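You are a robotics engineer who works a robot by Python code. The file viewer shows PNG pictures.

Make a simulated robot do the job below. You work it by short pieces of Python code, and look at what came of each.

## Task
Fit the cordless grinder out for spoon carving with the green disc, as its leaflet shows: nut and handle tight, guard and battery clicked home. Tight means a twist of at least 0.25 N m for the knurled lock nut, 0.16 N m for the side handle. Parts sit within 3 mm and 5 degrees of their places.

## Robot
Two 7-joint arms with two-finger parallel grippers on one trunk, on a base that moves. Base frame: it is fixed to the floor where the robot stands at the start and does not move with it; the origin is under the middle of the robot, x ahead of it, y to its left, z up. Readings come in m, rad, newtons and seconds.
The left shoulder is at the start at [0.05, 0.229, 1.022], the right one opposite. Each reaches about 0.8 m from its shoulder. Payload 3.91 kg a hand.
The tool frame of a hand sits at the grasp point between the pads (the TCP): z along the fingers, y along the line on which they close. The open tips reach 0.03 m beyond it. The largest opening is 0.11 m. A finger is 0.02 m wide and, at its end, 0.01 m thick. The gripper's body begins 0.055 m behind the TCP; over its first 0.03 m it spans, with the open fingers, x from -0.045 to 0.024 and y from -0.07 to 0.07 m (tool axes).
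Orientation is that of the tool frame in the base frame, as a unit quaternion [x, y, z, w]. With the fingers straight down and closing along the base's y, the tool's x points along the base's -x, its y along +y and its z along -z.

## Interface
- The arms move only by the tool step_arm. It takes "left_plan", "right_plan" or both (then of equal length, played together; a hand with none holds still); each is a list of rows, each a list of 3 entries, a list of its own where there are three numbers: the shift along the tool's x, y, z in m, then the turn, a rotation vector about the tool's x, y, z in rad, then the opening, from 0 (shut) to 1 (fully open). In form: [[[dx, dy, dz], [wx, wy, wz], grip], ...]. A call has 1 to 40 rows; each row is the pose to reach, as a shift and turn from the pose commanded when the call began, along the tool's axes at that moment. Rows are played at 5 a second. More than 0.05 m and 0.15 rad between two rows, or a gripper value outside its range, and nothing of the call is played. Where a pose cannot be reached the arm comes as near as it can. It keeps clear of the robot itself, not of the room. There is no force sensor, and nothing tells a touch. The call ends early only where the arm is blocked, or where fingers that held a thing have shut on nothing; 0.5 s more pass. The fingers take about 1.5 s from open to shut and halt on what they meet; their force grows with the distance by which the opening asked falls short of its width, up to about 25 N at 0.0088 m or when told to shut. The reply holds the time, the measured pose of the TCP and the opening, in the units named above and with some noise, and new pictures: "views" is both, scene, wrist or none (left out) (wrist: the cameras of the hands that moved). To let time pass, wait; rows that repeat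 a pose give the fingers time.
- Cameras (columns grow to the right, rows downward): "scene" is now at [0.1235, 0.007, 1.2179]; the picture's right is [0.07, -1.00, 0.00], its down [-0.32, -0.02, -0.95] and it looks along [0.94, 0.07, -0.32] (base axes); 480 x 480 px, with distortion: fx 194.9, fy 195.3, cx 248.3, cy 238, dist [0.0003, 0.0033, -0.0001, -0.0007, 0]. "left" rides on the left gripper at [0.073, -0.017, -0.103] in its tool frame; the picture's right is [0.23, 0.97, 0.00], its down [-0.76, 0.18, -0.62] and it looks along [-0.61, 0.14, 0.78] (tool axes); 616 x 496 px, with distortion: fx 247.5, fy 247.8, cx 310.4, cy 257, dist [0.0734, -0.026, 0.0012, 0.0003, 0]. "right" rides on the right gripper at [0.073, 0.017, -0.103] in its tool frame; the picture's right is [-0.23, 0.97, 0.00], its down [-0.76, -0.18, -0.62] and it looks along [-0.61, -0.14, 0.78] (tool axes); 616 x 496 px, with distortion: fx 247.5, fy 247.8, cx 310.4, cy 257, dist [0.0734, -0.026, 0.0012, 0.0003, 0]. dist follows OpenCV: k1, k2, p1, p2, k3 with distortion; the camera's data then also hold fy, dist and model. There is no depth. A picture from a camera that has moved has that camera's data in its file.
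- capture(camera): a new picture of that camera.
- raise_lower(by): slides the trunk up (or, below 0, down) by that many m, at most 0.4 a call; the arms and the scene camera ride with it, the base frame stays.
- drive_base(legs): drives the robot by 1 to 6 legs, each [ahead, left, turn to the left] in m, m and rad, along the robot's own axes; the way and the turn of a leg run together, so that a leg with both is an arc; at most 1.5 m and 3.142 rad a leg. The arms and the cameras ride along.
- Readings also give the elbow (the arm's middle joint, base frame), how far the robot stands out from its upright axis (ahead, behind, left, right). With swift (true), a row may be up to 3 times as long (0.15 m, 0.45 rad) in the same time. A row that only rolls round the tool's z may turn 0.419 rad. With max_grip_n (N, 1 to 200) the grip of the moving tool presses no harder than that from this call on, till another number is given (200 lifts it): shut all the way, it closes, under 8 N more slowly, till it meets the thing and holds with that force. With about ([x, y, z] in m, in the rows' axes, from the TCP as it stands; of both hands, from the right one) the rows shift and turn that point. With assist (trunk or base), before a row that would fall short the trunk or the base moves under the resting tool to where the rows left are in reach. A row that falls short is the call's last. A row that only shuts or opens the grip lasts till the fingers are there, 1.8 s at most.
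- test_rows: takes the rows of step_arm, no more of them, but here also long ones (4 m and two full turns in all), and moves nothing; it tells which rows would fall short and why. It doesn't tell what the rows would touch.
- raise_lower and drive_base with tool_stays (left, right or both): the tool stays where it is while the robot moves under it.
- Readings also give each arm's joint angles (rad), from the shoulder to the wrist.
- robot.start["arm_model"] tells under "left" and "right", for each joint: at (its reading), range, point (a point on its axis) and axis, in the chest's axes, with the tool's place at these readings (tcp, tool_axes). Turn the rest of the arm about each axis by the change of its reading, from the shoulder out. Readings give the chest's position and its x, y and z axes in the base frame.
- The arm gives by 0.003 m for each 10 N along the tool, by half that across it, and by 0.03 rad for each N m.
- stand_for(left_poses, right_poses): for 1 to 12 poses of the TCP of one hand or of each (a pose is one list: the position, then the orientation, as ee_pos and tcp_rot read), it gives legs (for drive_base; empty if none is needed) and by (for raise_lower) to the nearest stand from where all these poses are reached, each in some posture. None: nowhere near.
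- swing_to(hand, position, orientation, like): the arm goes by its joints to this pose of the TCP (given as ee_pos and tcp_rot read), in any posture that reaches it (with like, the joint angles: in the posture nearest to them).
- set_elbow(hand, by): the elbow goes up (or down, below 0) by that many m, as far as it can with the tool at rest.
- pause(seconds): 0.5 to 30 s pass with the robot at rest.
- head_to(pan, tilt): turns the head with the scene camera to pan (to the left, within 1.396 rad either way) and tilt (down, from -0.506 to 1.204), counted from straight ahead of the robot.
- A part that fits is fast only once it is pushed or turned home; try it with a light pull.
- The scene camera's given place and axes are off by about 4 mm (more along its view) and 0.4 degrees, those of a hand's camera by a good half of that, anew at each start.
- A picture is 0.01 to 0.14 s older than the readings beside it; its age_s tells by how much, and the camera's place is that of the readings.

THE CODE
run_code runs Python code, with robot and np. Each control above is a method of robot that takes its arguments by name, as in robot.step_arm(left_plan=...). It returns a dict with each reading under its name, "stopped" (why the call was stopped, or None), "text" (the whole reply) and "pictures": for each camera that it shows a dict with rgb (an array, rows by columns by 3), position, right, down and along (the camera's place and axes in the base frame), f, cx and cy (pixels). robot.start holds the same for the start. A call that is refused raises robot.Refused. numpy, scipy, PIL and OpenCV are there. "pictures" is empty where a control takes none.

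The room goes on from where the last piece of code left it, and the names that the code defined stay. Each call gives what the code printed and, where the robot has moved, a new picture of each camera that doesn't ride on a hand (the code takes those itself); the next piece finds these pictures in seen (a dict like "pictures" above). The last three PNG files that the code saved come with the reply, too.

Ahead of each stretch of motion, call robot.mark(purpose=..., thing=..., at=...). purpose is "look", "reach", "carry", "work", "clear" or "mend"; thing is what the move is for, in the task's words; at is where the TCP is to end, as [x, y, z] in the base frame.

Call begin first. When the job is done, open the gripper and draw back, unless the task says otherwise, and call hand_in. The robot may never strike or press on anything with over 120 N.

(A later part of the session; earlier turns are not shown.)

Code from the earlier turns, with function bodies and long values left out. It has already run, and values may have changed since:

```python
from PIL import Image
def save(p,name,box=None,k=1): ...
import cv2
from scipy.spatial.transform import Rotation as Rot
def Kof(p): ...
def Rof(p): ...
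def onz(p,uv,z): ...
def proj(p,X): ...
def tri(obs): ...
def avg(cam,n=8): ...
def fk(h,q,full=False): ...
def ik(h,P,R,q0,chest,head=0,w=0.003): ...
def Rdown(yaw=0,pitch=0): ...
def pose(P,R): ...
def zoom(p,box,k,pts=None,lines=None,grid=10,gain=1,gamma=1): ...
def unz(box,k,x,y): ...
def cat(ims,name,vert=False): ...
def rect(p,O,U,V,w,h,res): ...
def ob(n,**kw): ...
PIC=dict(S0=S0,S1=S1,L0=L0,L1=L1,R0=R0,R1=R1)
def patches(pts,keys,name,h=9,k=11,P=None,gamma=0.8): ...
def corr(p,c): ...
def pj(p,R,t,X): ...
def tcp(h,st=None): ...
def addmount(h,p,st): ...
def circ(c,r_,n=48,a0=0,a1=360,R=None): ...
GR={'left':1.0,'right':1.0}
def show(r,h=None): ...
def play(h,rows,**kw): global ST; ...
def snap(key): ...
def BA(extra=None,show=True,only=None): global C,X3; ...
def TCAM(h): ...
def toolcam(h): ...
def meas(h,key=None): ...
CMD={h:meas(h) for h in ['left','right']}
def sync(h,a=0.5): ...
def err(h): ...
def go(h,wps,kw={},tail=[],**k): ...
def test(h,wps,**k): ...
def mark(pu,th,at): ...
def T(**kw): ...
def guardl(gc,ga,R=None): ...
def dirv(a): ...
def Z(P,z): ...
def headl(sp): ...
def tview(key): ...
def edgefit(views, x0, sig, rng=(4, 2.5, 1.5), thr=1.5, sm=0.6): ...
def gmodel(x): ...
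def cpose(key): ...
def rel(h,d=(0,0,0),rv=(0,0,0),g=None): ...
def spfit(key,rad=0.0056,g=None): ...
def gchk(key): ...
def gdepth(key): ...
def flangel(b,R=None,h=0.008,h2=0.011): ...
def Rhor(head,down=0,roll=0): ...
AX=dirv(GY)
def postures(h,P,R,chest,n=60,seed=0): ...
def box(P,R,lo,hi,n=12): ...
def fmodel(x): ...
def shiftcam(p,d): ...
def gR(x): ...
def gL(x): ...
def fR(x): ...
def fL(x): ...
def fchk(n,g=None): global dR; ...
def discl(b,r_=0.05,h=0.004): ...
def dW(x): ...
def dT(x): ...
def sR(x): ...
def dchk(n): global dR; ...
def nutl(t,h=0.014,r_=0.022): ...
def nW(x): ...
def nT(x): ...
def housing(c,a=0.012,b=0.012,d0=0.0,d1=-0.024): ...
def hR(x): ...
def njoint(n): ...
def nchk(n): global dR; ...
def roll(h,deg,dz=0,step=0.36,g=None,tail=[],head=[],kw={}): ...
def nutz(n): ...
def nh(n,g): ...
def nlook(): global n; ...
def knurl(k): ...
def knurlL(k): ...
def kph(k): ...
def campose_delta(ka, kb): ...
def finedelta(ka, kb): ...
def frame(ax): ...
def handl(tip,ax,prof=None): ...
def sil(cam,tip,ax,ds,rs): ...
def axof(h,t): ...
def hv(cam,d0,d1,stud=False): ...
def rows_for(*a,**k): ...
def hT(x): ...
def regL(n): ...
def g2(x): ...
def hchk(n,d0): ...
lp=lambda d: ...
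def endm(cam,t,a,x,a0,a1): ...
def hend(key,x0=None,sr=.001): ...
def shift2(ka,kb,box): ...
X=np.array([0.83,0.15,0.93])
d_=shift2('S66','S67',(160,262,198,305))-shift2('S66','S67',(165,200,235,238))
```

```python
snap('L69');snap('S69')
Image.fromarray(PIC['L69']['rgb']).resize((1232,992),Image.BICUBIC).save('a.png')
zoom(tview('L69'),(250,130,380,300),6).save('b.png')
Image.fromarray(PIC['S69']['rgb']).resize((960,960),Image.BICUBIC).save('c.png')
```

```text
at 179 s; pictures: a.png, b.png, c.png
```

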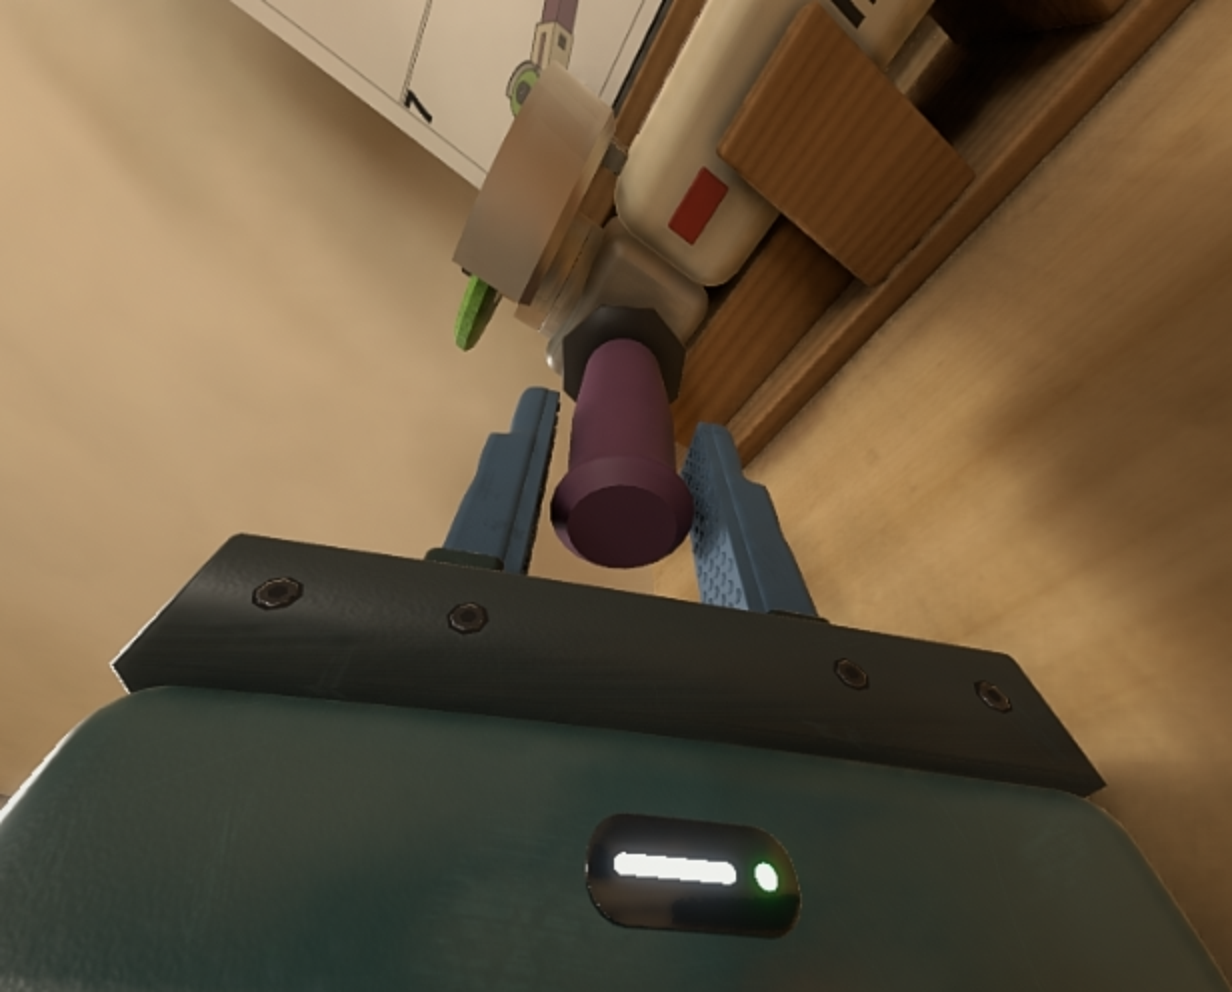

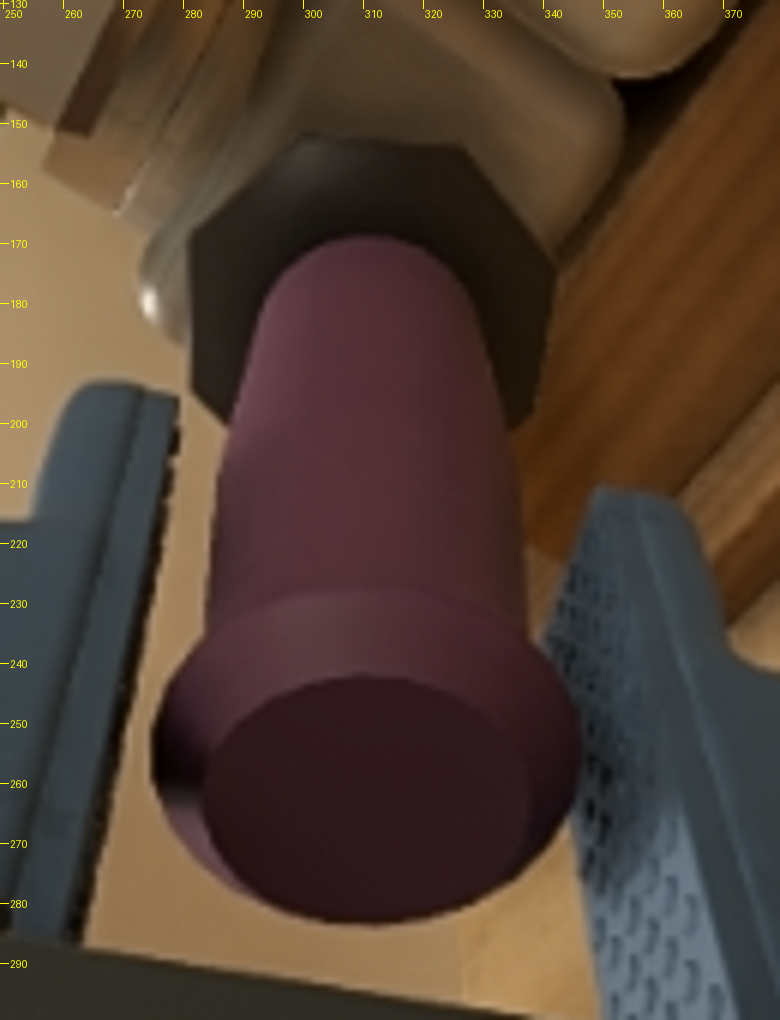

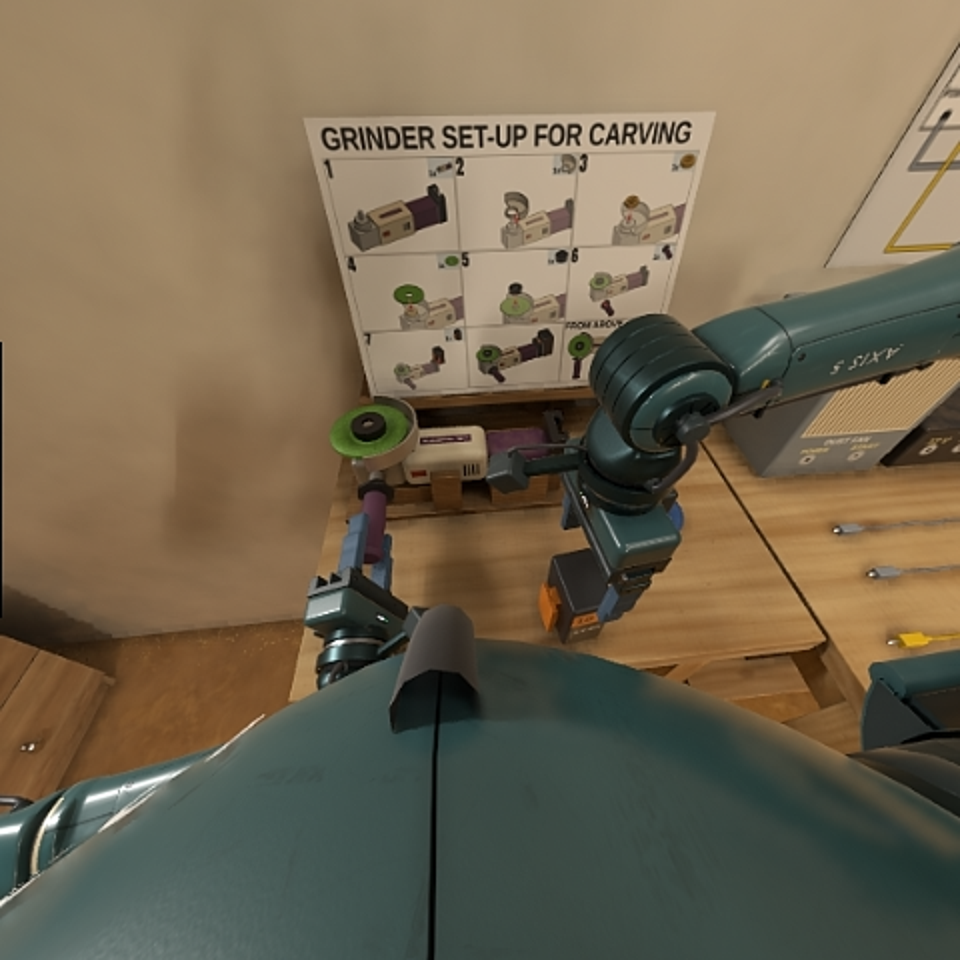

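```python
def roll(h,deg,dz=0,step=0.36,g=None,tail=[],head=[],kw={},d=(0,0,0)):
    g=GR[h] if g is None else g
    a=np.radians(deg);n=max(1,int(np.ceil(abs(a)/step+1)))
    wv=np.ones(n)
    if n>2: wv[0]=wv[-1]=0.5
    f=np.cumsum(wv)/wv.sum()
    P0,R0_=CMD[h];dl=R0_.T@np.array(d,float)+np.array([0,0,dz])
    rows=[[[0,0,0],[0,0,0],x] for x in head]+[[[float(c) for c in dl*t],[0,0,float(a*t)],g] for t in f]
    rows+=[[rows[-1][0],rows[-1][1],x] for x in tail]
    r=play(h,rows,**kw)
    CMD[h]=(P0+R0_@np.array(rows[-1][0]),R0_@Rot.from_rotvec(rows[-1][1]).as_matrix());r['err']=err(h);return r
mark('work','side handle',CMD['left'][0])
r=roll('left',-168,g=0.42,d=(0,0.0007,0))
snap('L70')
cat([zoom(tview(k),(250,130,380,300),5) for k in ('L69','L70')],'b.png')
print(shift2('L69','L70',(280,232,340,285)))
```

```text
stopped: None t 181.4 chest [0.3598, 0.1274, 1.1719]
left [0.724  0.2286 0.9255] ypr [-92.99  -8.15  89.98] open 0.0462 q [-0.009, 0.599, -1.08, 2.248, -1.251, -1.154, 0.003] elb [0.4217, 0.5157, 0.9062]
  meas-cmd mm [-1.3  0.3 -0.9] mrad [-2.6  0.7  0.8]
[ 1.0305 -2.8564]
at 181 s; pictures: scene, b.png
```

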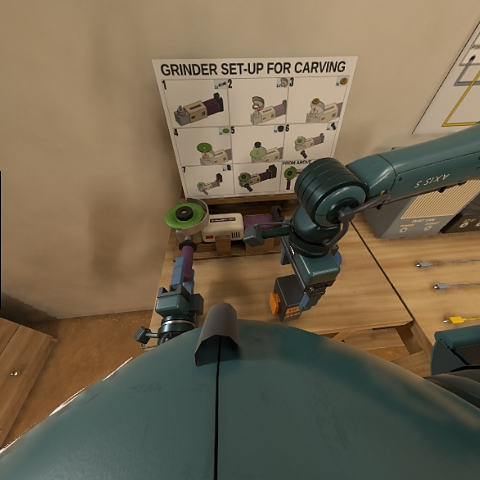

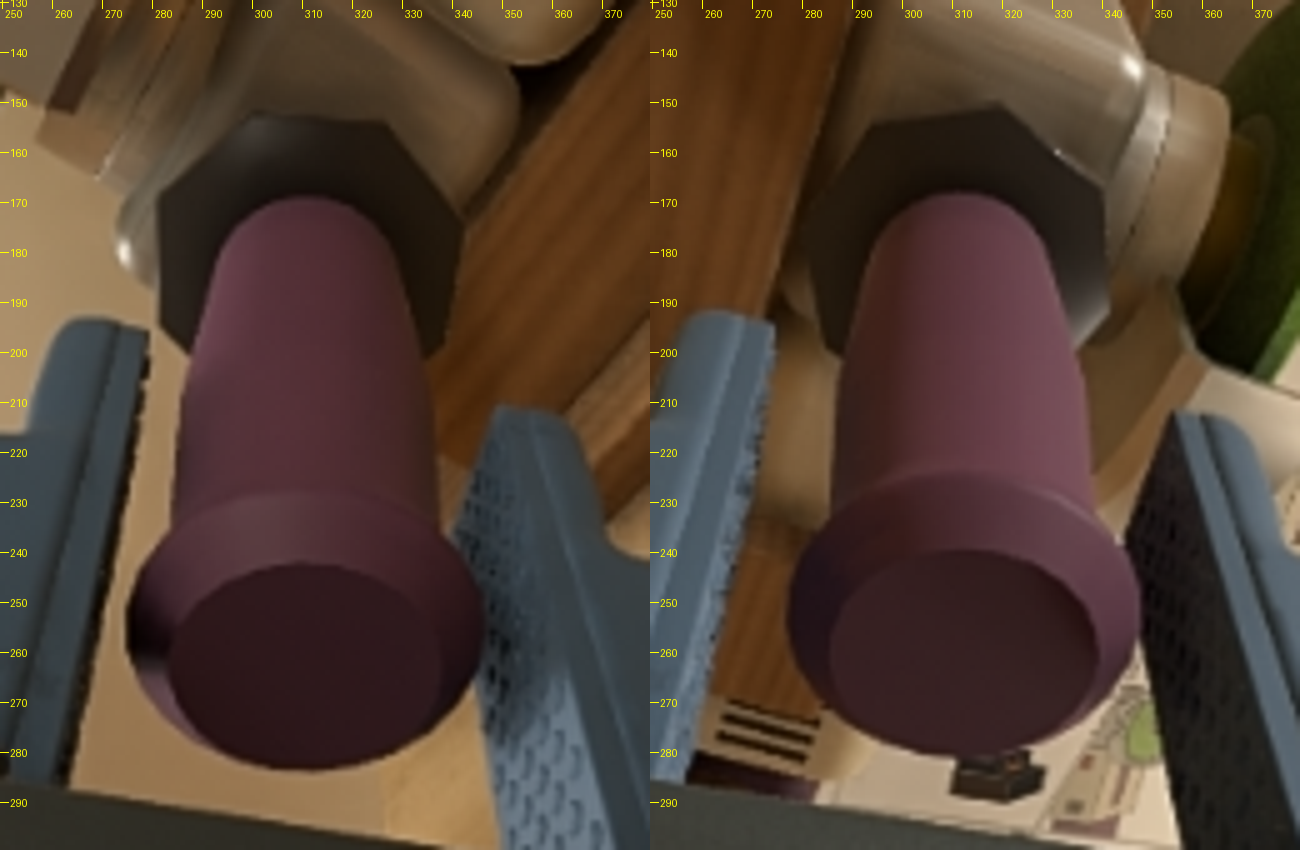

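```python
mark('work','side handle',CMD['left'][0]+AX*0.0006)
r=roll('left',168,dz=0.0006,g=0.0,head=[0.0],kw=dict(max_grip_n=16))
snap('L71')
cat([zoom(tview(k),(250,130,380,300),4) for k in ('L69','L70','L71')],'b.png')
print(shift2('L70','L71',(280,232,340,285)))
```

```text
stopped: None t 184.7 chest [0.3597, 0.1273, 1.1714]
left [0.7245 0.2279 0.9264] ypr [ 86.95  19.58 -90.18] open 0.0344 q [0.311, 0.686, -1.408, 2.25, -1.155, -1.408, -2.838] elb [0.4956, 0.5378, 0.9339]
  meas-cmd mm [-1.  -0.6 -0.1] mrad [ 8.2 -2.9  0.1]
[1.1214 0.3398]
at 185 s; pictures: scene, b.png
```

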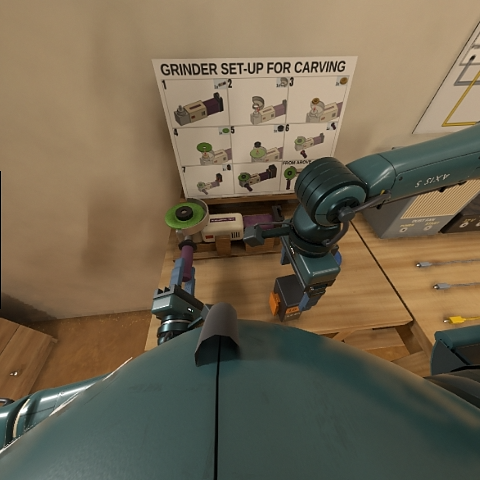

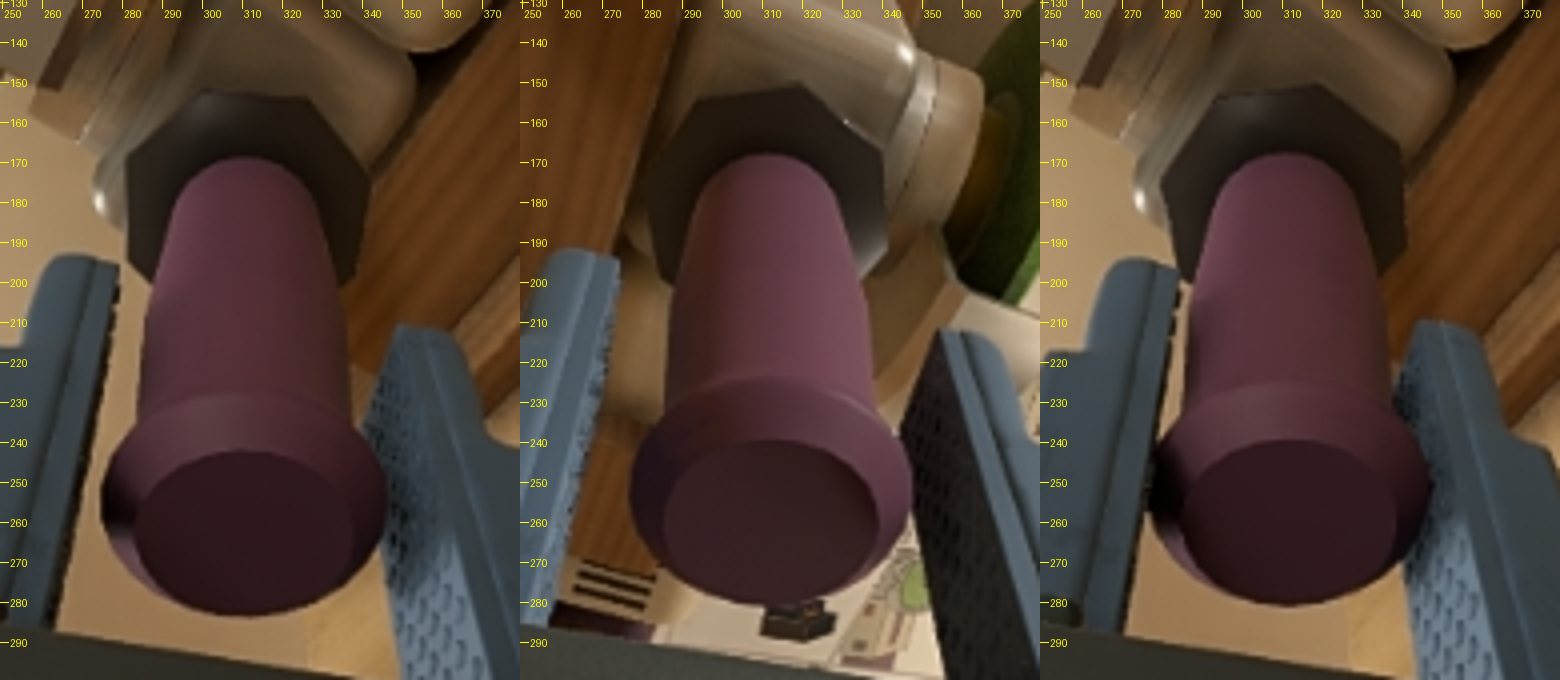

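```python
def stroke(n,force=16,dz=0.0006,deg=168):
    mark('work','side handle',CMD['left'][0]+AX*dz)
    r=roll('left',-deg,g=0.42,head=[0.42])
    snap(f'L{n}')
    r=roll('left',deg,dz=dz,g=0.0,head=[0.0],kw=dict(max_grip_n=force))
    snap(f'L{n+1}')
    cat([zoom(tview(k),(250,130,380,300),4) for k in (f'L{n-1}',f'L{n}',f'L{n+1}')],'b.png')
    print(shift2(f'L{n-1}',f'L{n+1}',(280,232,340,285)), shift2(f'L{n-1}',f'L{n+1}',(300,60,400,145)))
stroke(72)
```

```text
stopped: None t 187.6 chest [0.3599, 0.1274, 1.1718]
left [0.7246 0.2292 0.9264] ypr [-93.06  -8.19  90.28] open 0.0464 q [-0.002, 0.602, -1.084, 2.244, -1.253, -1.155, 0.01] elb [0.425, 0.515, 0.9062]
  meas-cmd mm [-1.   0.3 -0.2] mrad [-2.5 -4.6  0.2]
stopped: None t 190.8 chest [0.3599, 0.1271, 1.1719]
left [0.7261 0.2294 0.9266] ypr [ 86.67  20.21 -90.07] open 0.0342 q [0.316, 0.689, -1.412, 2.248, -1.154, -1.407, -2.822] elb [0.4964, 0.5368, 0.9325]
  meas-cmd mm [-0.3  0.   0.5] mrad [-2.7 -1.9 -4.5]
[-0.1362  1.0192] [0.3749 1.1697]
at 191 s; pictures: scene, b.png
```

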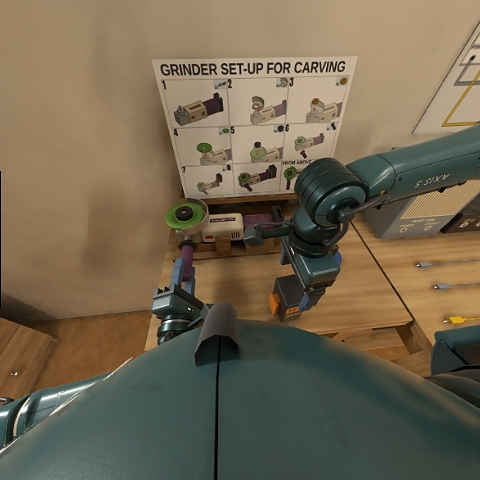

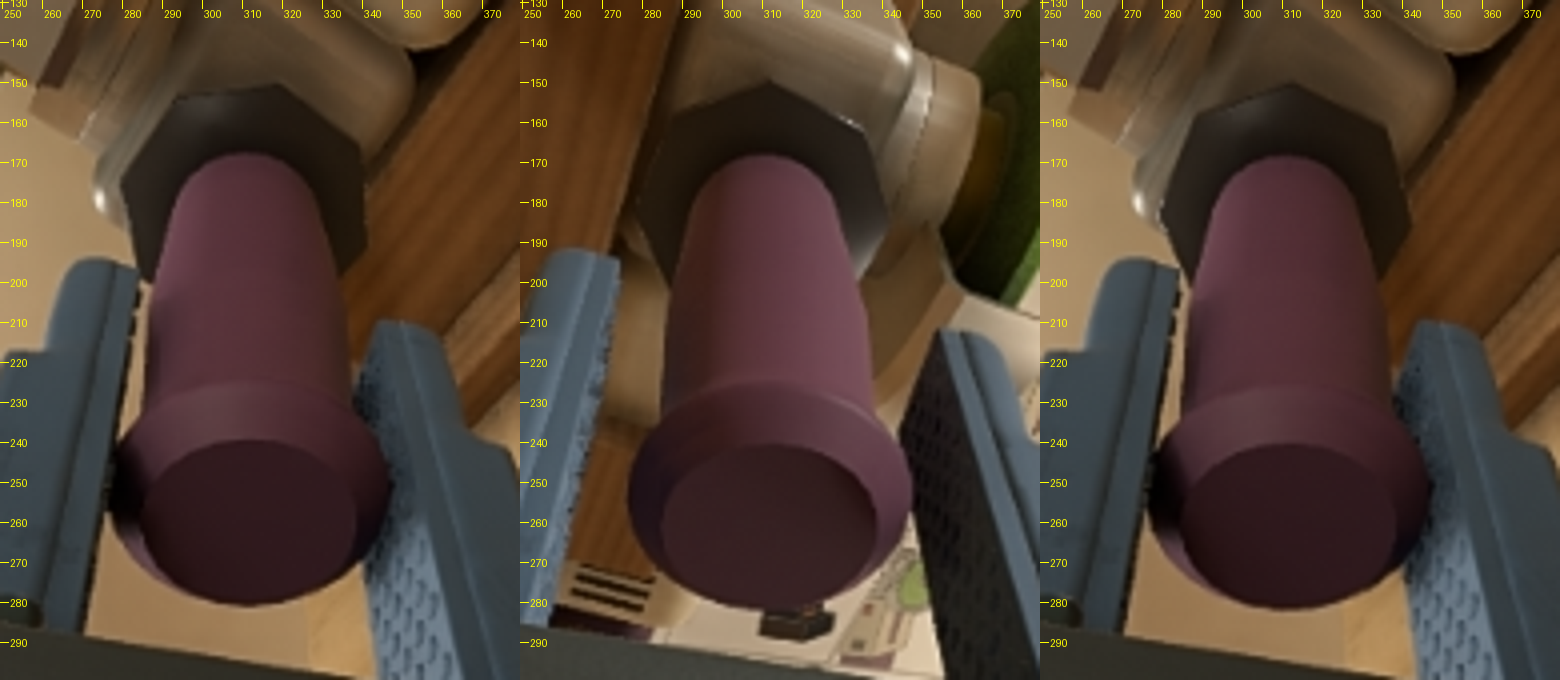

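```python
stroke(74)
```

```text
stopped: None t 193.6 chest [0.3598, 0.1274, 1.1716]
left [0.7265 0.2298 0.9267] ypr [-92.93  -7.86  90.03] open 0.046 q [-0.014, 0.592, -1.066, 2.246, -1.248, -1.143, -0.007] elb [0.4183, 0.5135, 0.9049]
  meas-cmd mm [ 0.1  0.8 -0.2] mrad [ 1.5 -0.5  2.1]
stopped: None t 196.6 chest [0.3596, 0.1275, 1.1719]
left [0.7262 0.2281 0.9258] ypr [ 86.75  19.64 -90.27] open 0.034 q [0.307, 0.686, -1.4, 2.244, -1.154, -1.398, -2.833] elb [0.4931, 0.5377, 0.9325]
  meas-cmd mm [-1.   0.  -0.2] mrad [ 6.7 -4.  -2.6]
[ 0.0803 -0.1612] [ 0.0829 -0.9855]
at 197 s; pictures: scene, b.png
```

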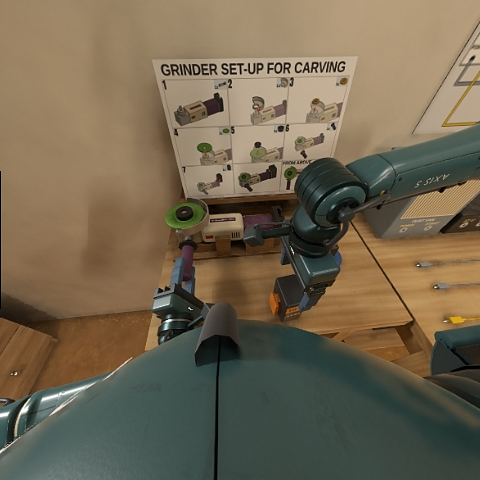

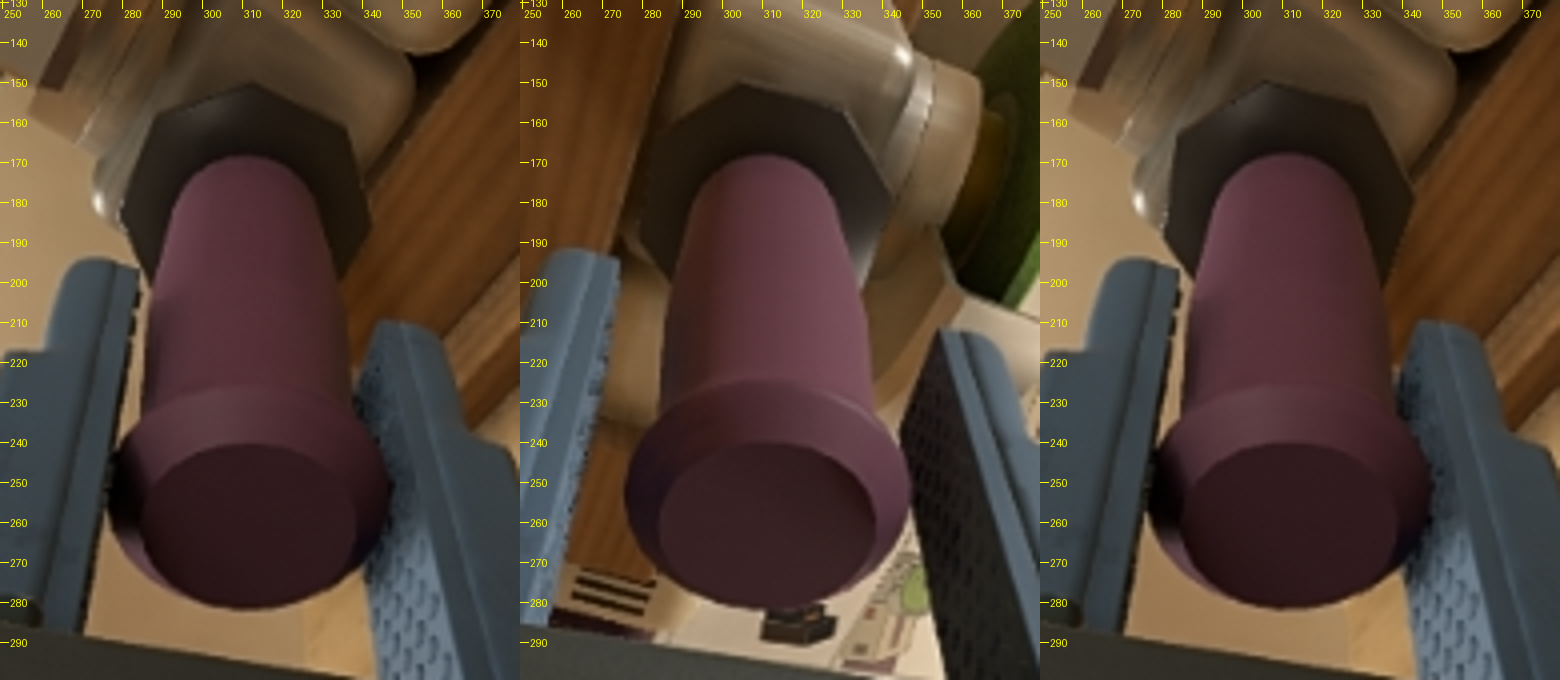

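```python
stroke(76)
```

```text
stopped: None t 199.5 chest [0.3599, 0.1275, 1.1723]
left [0.7283 0.2274 0.9261] ypr [-93.34  -8.14  90.12] open 0.0462 q [-0.003, 0.599, -1.072, 2.243, -1.244, -1.141, 0.005] elb [0.4237, 0.5146, 0.9074]
  meas-cmd mm [ 1.4 -0.8 -0.2] mrad [-2.4 -2.8 -4.4]
stopped: None t 202.7 chest [0.3597, 0.1274, 1.1714]
left [0.7286 0.2276 0.9261] ypr [ 86.65  19.87 -90.18] open 0.0344 q [0.321, 0.688, -1.408, 2.244, -1.148, -1.405, -2.827] elb [0.4986, 0.5378, 0.9367]
  meas-cmd mm [ 1.  -0.3 -0.4] mrad [ 2.6 -4.  -3.7]
[-0.0188  1.0765] [0.5519 0.4235]
at 203 s; pictures: scene, b.png
```

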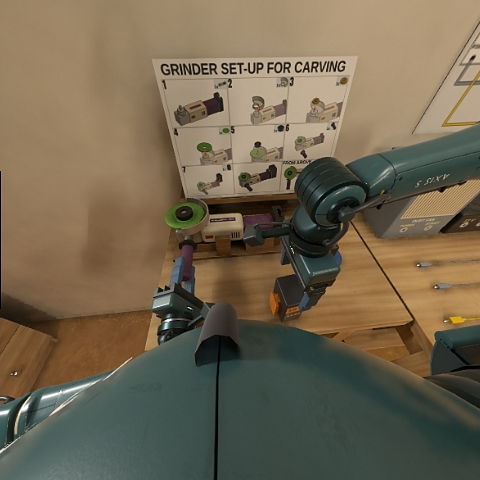

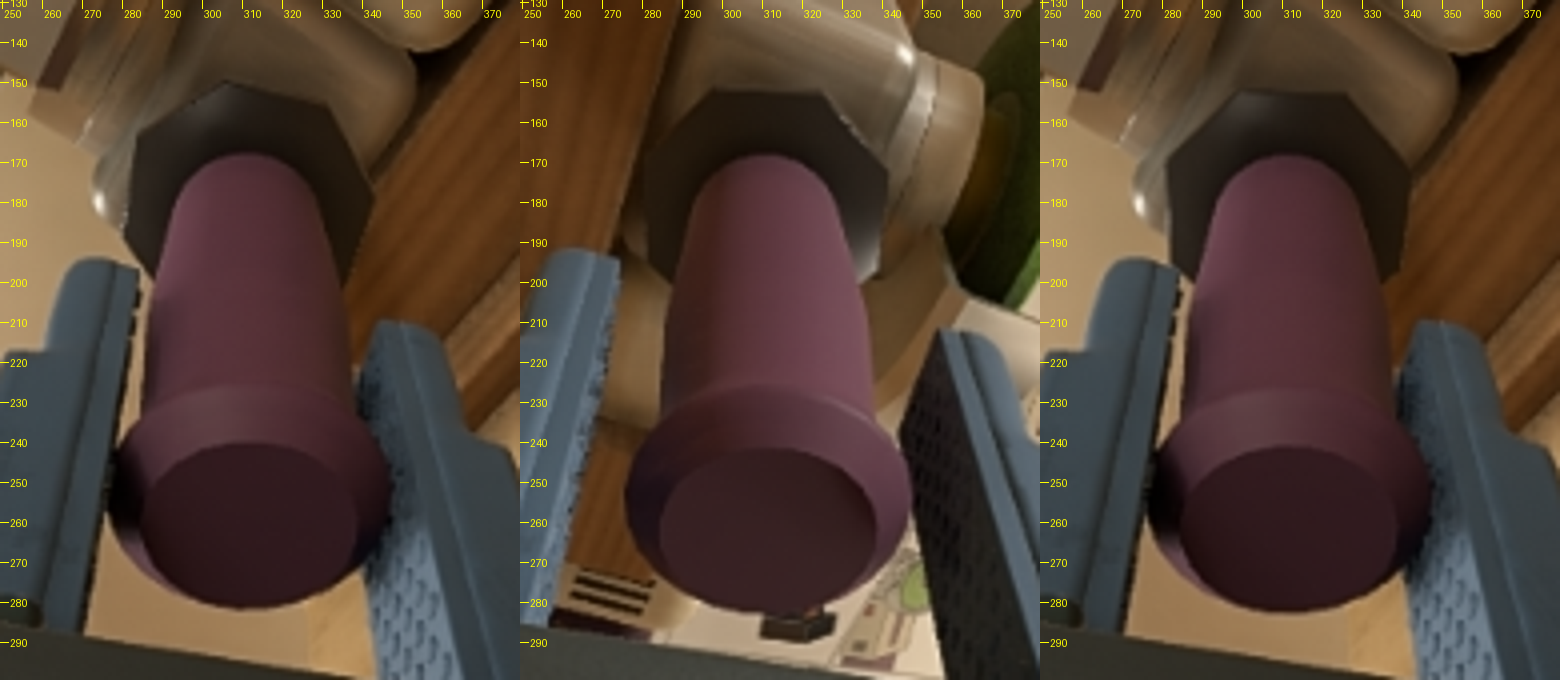

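```python
stroke(78)
```

```text
stopped: None t 205.5 chest [0.3599, 0.1274, 1.1717]
left [0.728  0.2273 0.9263] ypr [-92.82  -8.08  90.14] open 0.0461 q [-0.002, 0.595, -1.077, 2.244, -1.244, -1.152, 0.0] elb [0.4224, 0.513, 0.9055]
  meas-cmd mm [-0.2 -0.7 -0. ] mrad [-2.1 -1.5  3.8]
stopped: None t 208.8 chest [0.36, 0.1275, 1.1714]
left [0.7283 0.2276 0.9261] ypr [ 86.82  19.69 -90.2 ] open 0.0343 q [0.312, 0.688, -1.401, 2.246, -1.148, -1.401, -2.833] elb [0.493, 0.5376, 0.9302]
  meas-cmd mm [-0.4  0.   0. ] mrad [ 5.5 -3.6 -2. ]
[ 0.2864 -1.756 ] [-0.3871 -0.7277]
at 209 s; pictures: scene, b.png
```

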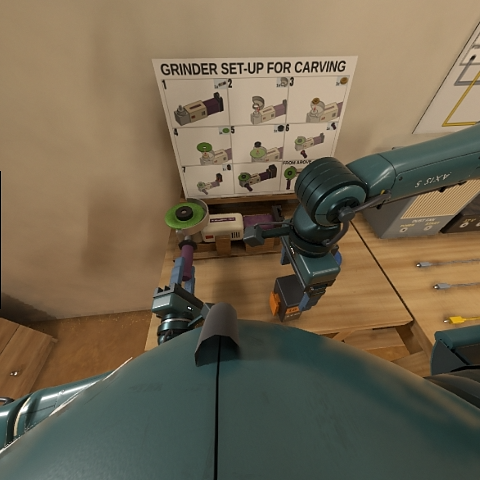

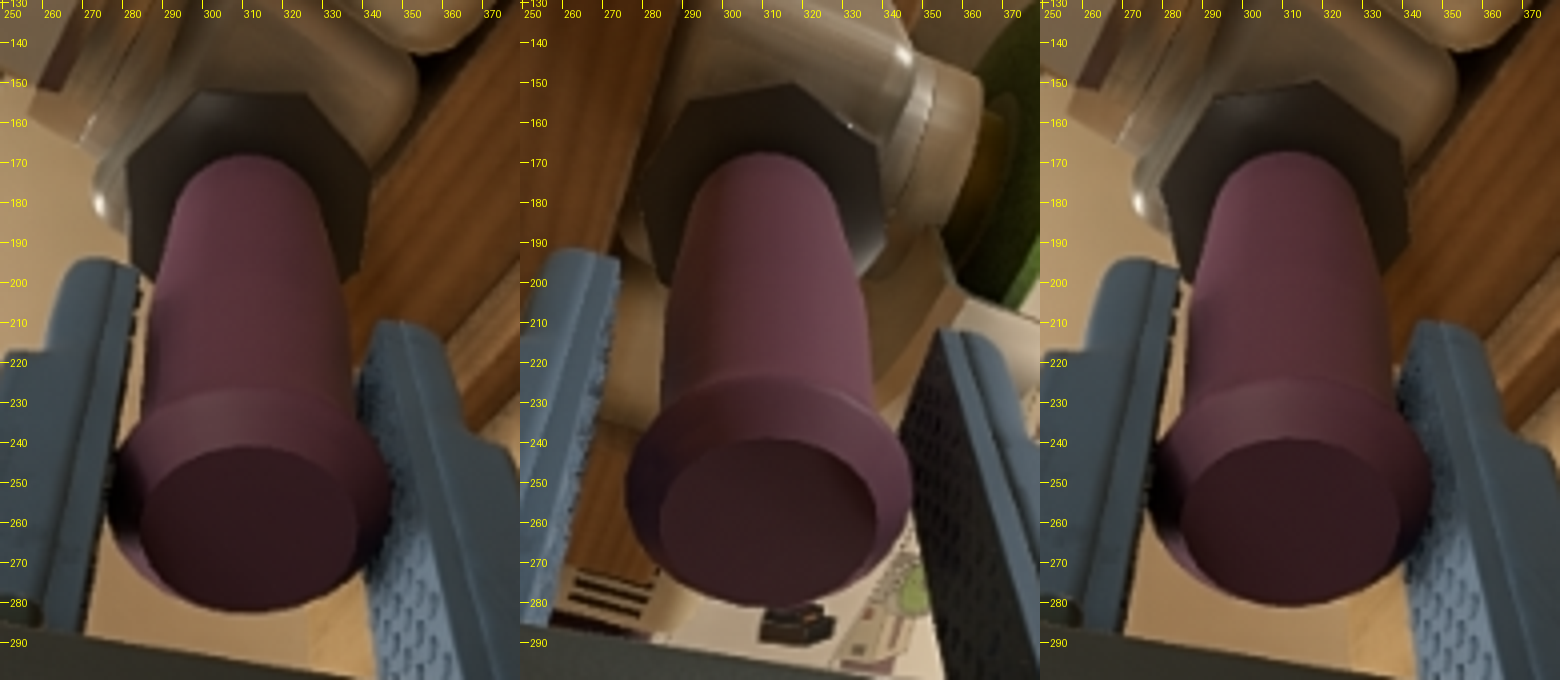

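```python
stroke(80,dz=0.0007)
```

```text
stopped: None t 211.7 chest [0.3599, 0.1274, 1.1717]
left [0.7286 0.2287 0.9279] ypr [-93.11  -8.14  90.11] open 0.0461 q [-0.003, 0.595, -1.068, 2.248, -1.237, -1.143, -0.003] elb [0.4231, 0.5164, 0.9069]
  meas-cmd mm [-0.   1.1  1.3] mrad [-2.4 -1.3 -0. ]
stopped: None t 214.7 chest [0.3597, 0.1272, 1.1715]
left [0.7297 0.2293 0.9258] ypr [ 86.7   19.8  -90.23] open 0.0342 q [0.326, 0.691, -1.41, 2.244, -1.143, -1.403, -2.826] elb [0.5005, 0.5328, 0.935]
  meas-cmd mm [ 0.3  0.8 -0.6] mrad [ 3.7 -4.4 -2.6]
[-0.2246  1.5781] [0.7219 1.0284]
at 215 s; pictures: scene, b.png
```

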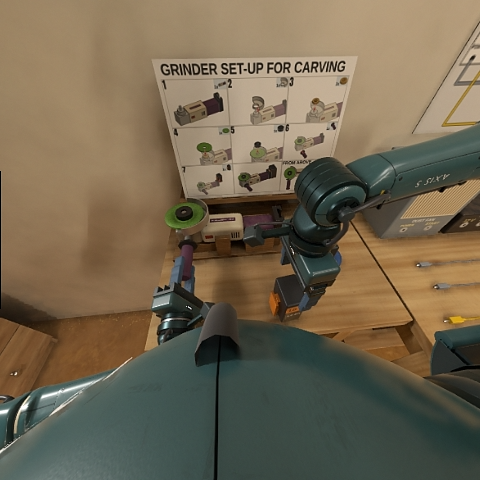

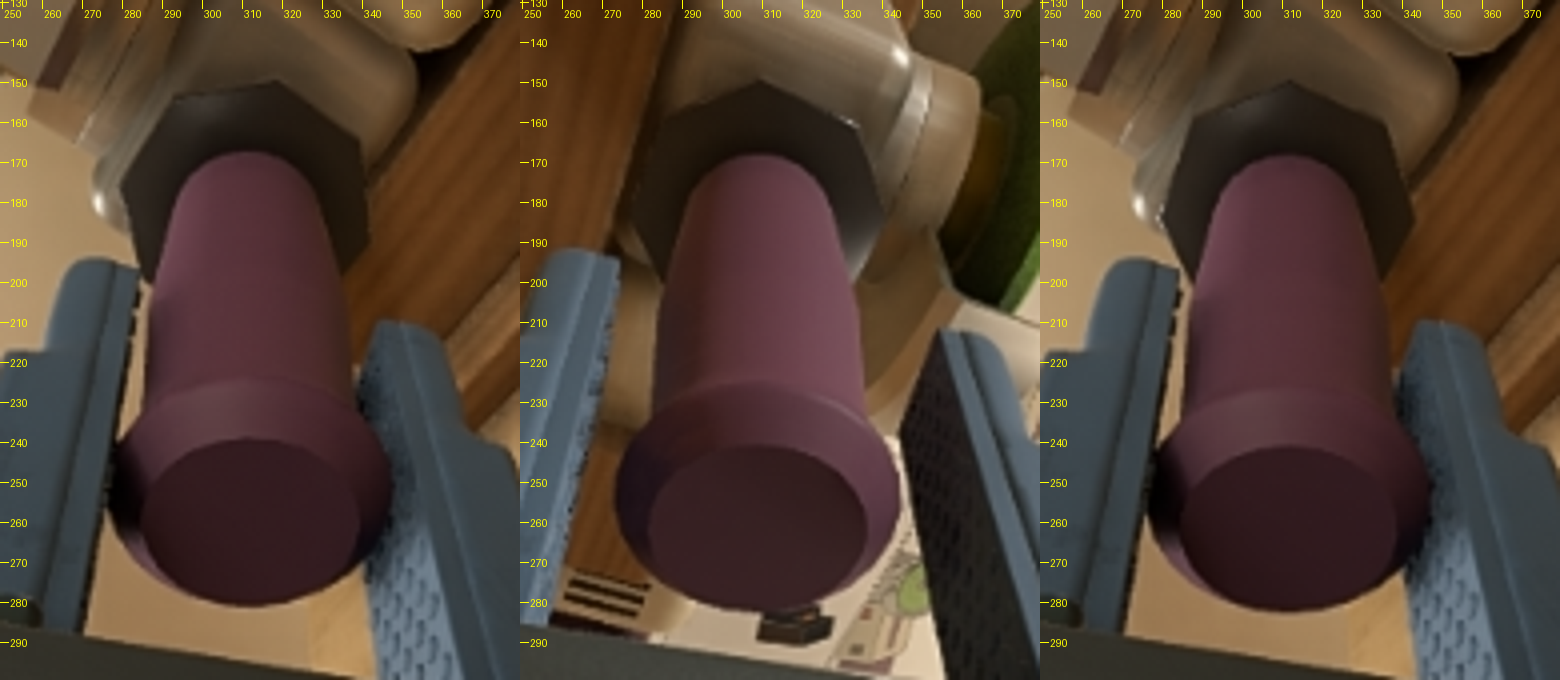

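```python
stroke(82,dz=0.0005)
```

```text
stopped: None t 217.6 chest [0.3598, 0.1274, 1.1718]
left [0.7264 0.2288 0.9245] ypr [-92.87  -8.26  89.98] open 0.0461 q [-0.012, 0.59, -1.061, 2.241, -1.244, -1.138, 0.0] elb [0.4195, 0.5166, 0.9079]
  meas-cmd mm [-1.7  0.8 -1.1] mrad [-4.6  0.3  3.6]
stopped: None t 220.8 chest [0.3598, 0.1274, 1.1716]
left [0.7281 0.2287 0.9272] ypr [ 86.68  19.63 -90.05] open 0.0343 q [0.314, 0.689, -1.401, 2.243, -1.15, -1.398, -2.829] elb [0.496, 0.536, 0.9332]
  meas-cmd mm [-0.9  0.1  0.1] mrad [ 6.2 -3.  -4.3]
[ 0.2779 -2.3431] [-0.0483 -0.9398]
at 221 s; pictures: scene, b.png
```

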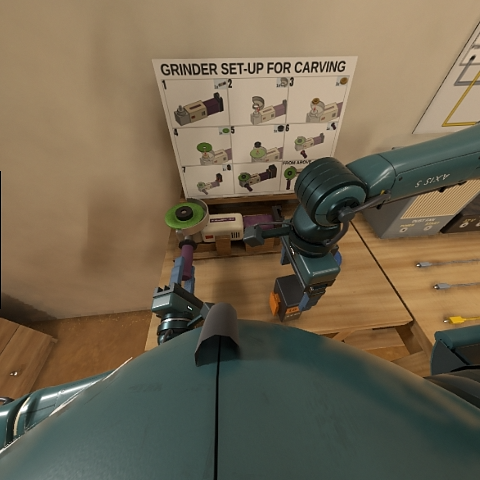

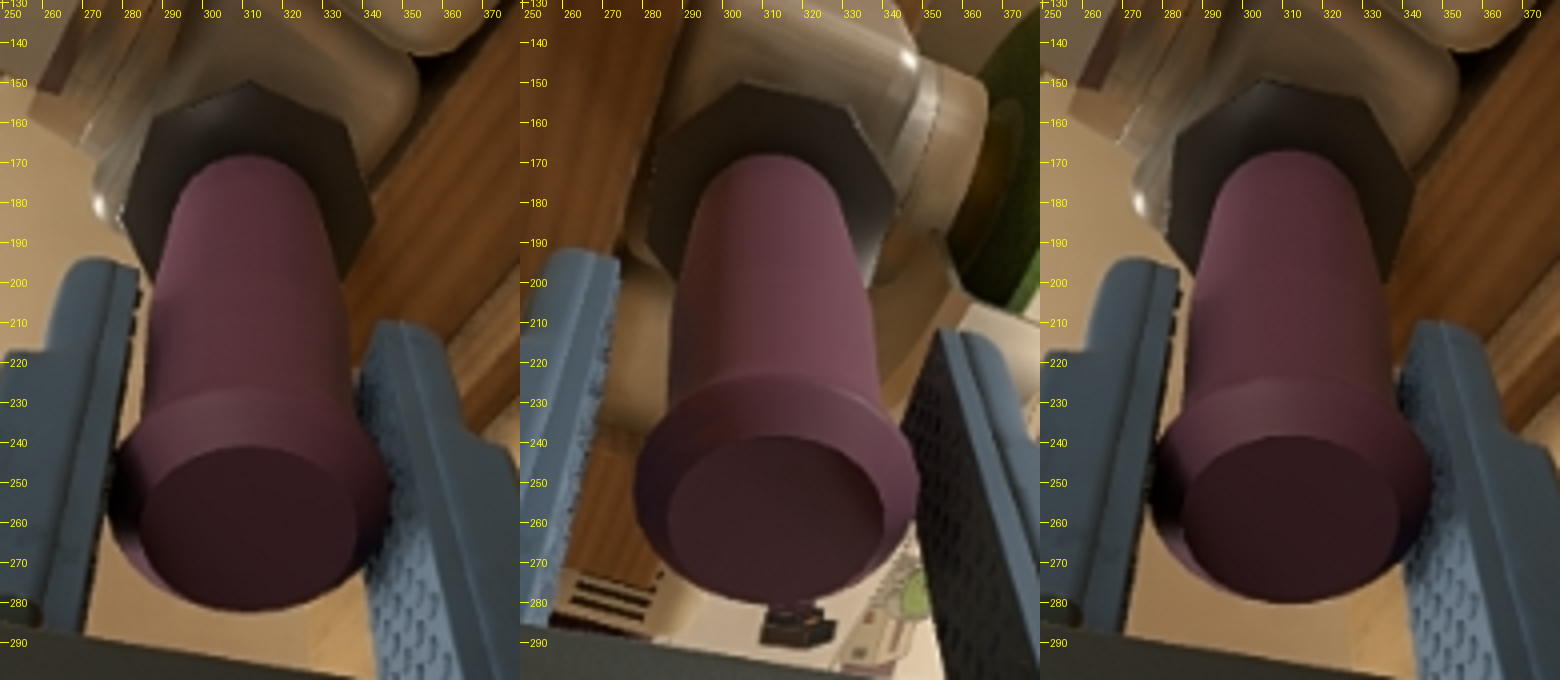

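```python
snap('S83')
cat([zoom(C[k],(165,215,215,275),12) for k in ('S69','S83')],'a.png')
for k in ('L71','L73','L75','L77','L79','L81','L83'):
    print(k,shift2('L71',k,(280,232,340,285)),shift2('L71',k,(290,162,332,185)),shift2('L71',k,(325,75,375,130)),shift2('L71',k,(440,60,500,110)),shift2('L71',k,(190,30,230,70)),shift2('L71',k,(220,120,260,180)))
cat([zoom(tview(k),(200,30,500,300),2.6,grid=20) for k in ('L71','L83')],'b.png')
```

```text
L71 [-0.  0.] [0. 0.] [-0. -0.] [ 0. -0.] [ 0. -0.] [-0.  0.]
L73 [-0.1362  1.0192] [-0.1091  0.6692] [0.4737 1.1605] [0.7084 1.9813] [ 0.0459 -0.0556] [-0.2588  0.3078]
L75 [-0.0676  0.8737] [0.1539 0.0955] [0.6018 0.1472] [2.3091 0.0637] [-0.3495 -0.3414] [-0.3278  0.3588]
L77 [-0.0621  1.9279] [0.3844 0.409 ] [1.2806 0.5966] [4.1114 0.322 ] [-0.0509 -0.6516] [-0.3766  0.7206]
L79 [0.2263 0.1722] [ 0.2805 -0.4744] [ 0.9203 -0.2195] [ 3.2566 -0.5462] [-0.755  -0.8735] [-0.6048  0.4056]
L81 [-0.084   1.7181] [0.316  0.5468] [1.6045 0.9898] [5.1005 0.5606] [-0.3211 -0.858 ] [-0.5616  1.032 ]
L83 [ 0.1901 -0.5356] [ 0.405  -0.7383] [ 1.5406 -0.0007] [ 5.2512 -0.6849] [-0.3315 -1.2858] [-0.4508  0.3136]
at 221 s; pictures: a.png, b.png
```

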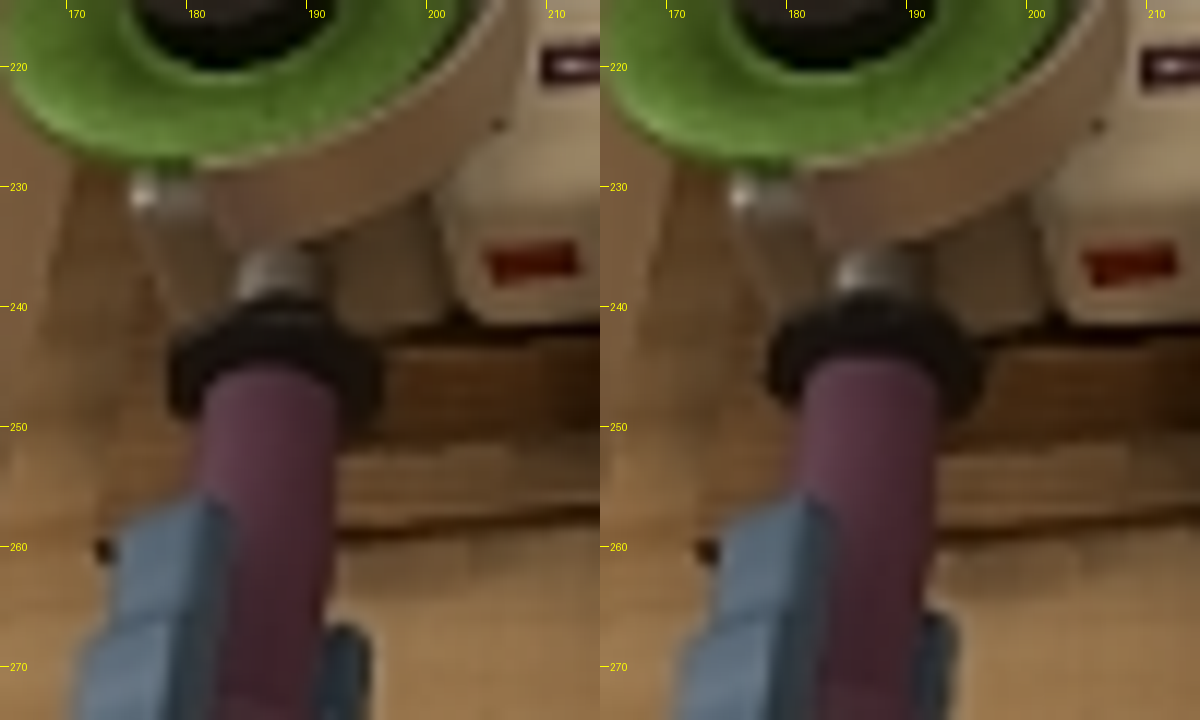

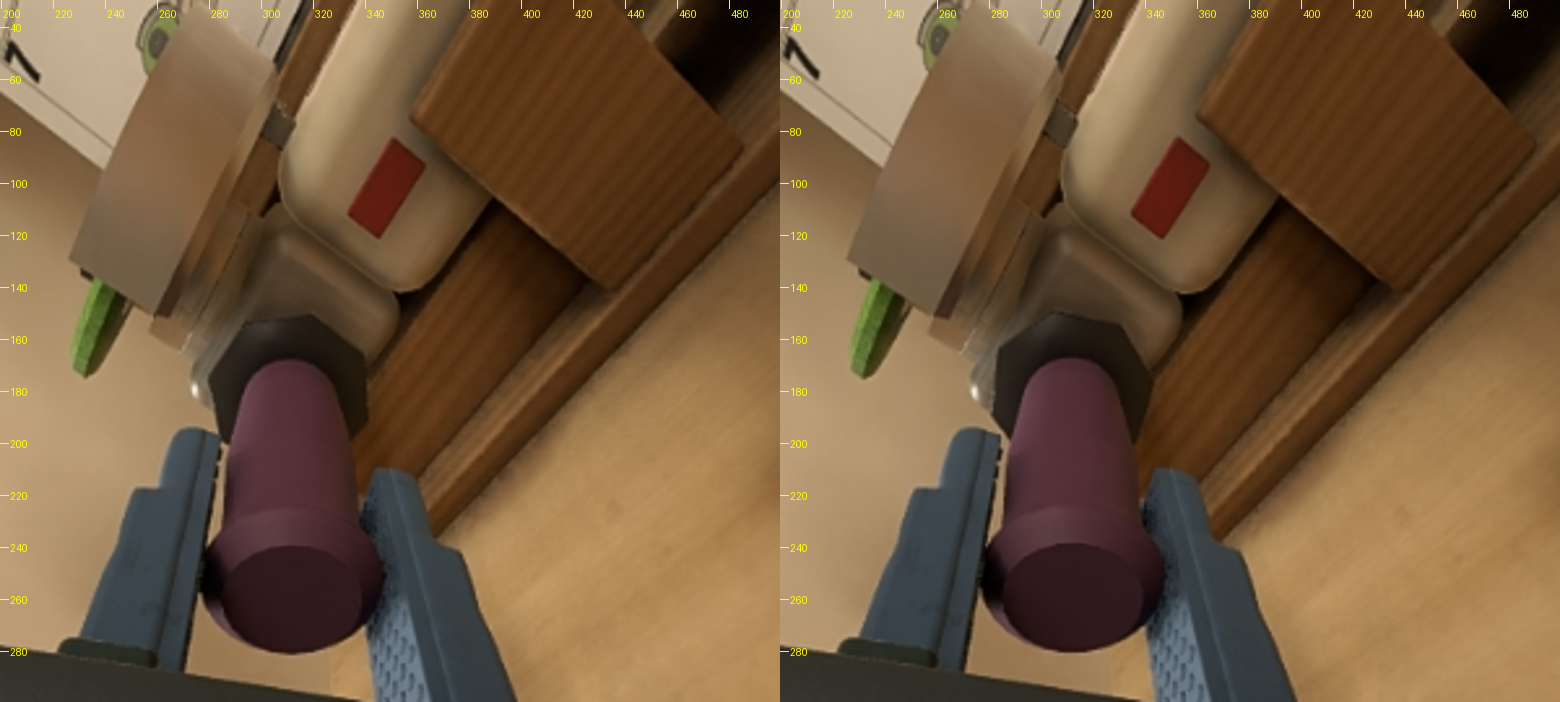

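```python
stroke(84,dz=0.0006)
```

```text
stopped: None t 223.7 chest [0.3599, 0.1274, 1.1721]
left [0.7307 0.2281 0.9269] ypr [-92.77  -7.91  90.19] open 0.0461 q [-0.007, 0.586, -1.061, 2.238, -1.243, -1.14, -0.003] elb [0.4234, 0.5119, 0.9019]
  meas-cmd mm [ 0.8  0.  -0.2] mrad [ 0.8 -2.9  4.9]
stopped: None t 226.7 chest [0.3596, 0.1293, 1.1717]
left [0.7312 0.2278 0.9274] ypr [ 86.81  20.63 -90.23] open 0.0344 q [0.321, 0.682, -1.401, 2.241, -1.141, -1.401, -2.817] elb [0.4965, 0.5351, 0.9308]
  meas-cmd mm [ 0.8 -0.6  0.3] mrad [-11.5  -2.1  -0.1]
[-0.5008  4.0993] [0.4349 2.7012]
at 227 s; pictures: scene, b.png
```

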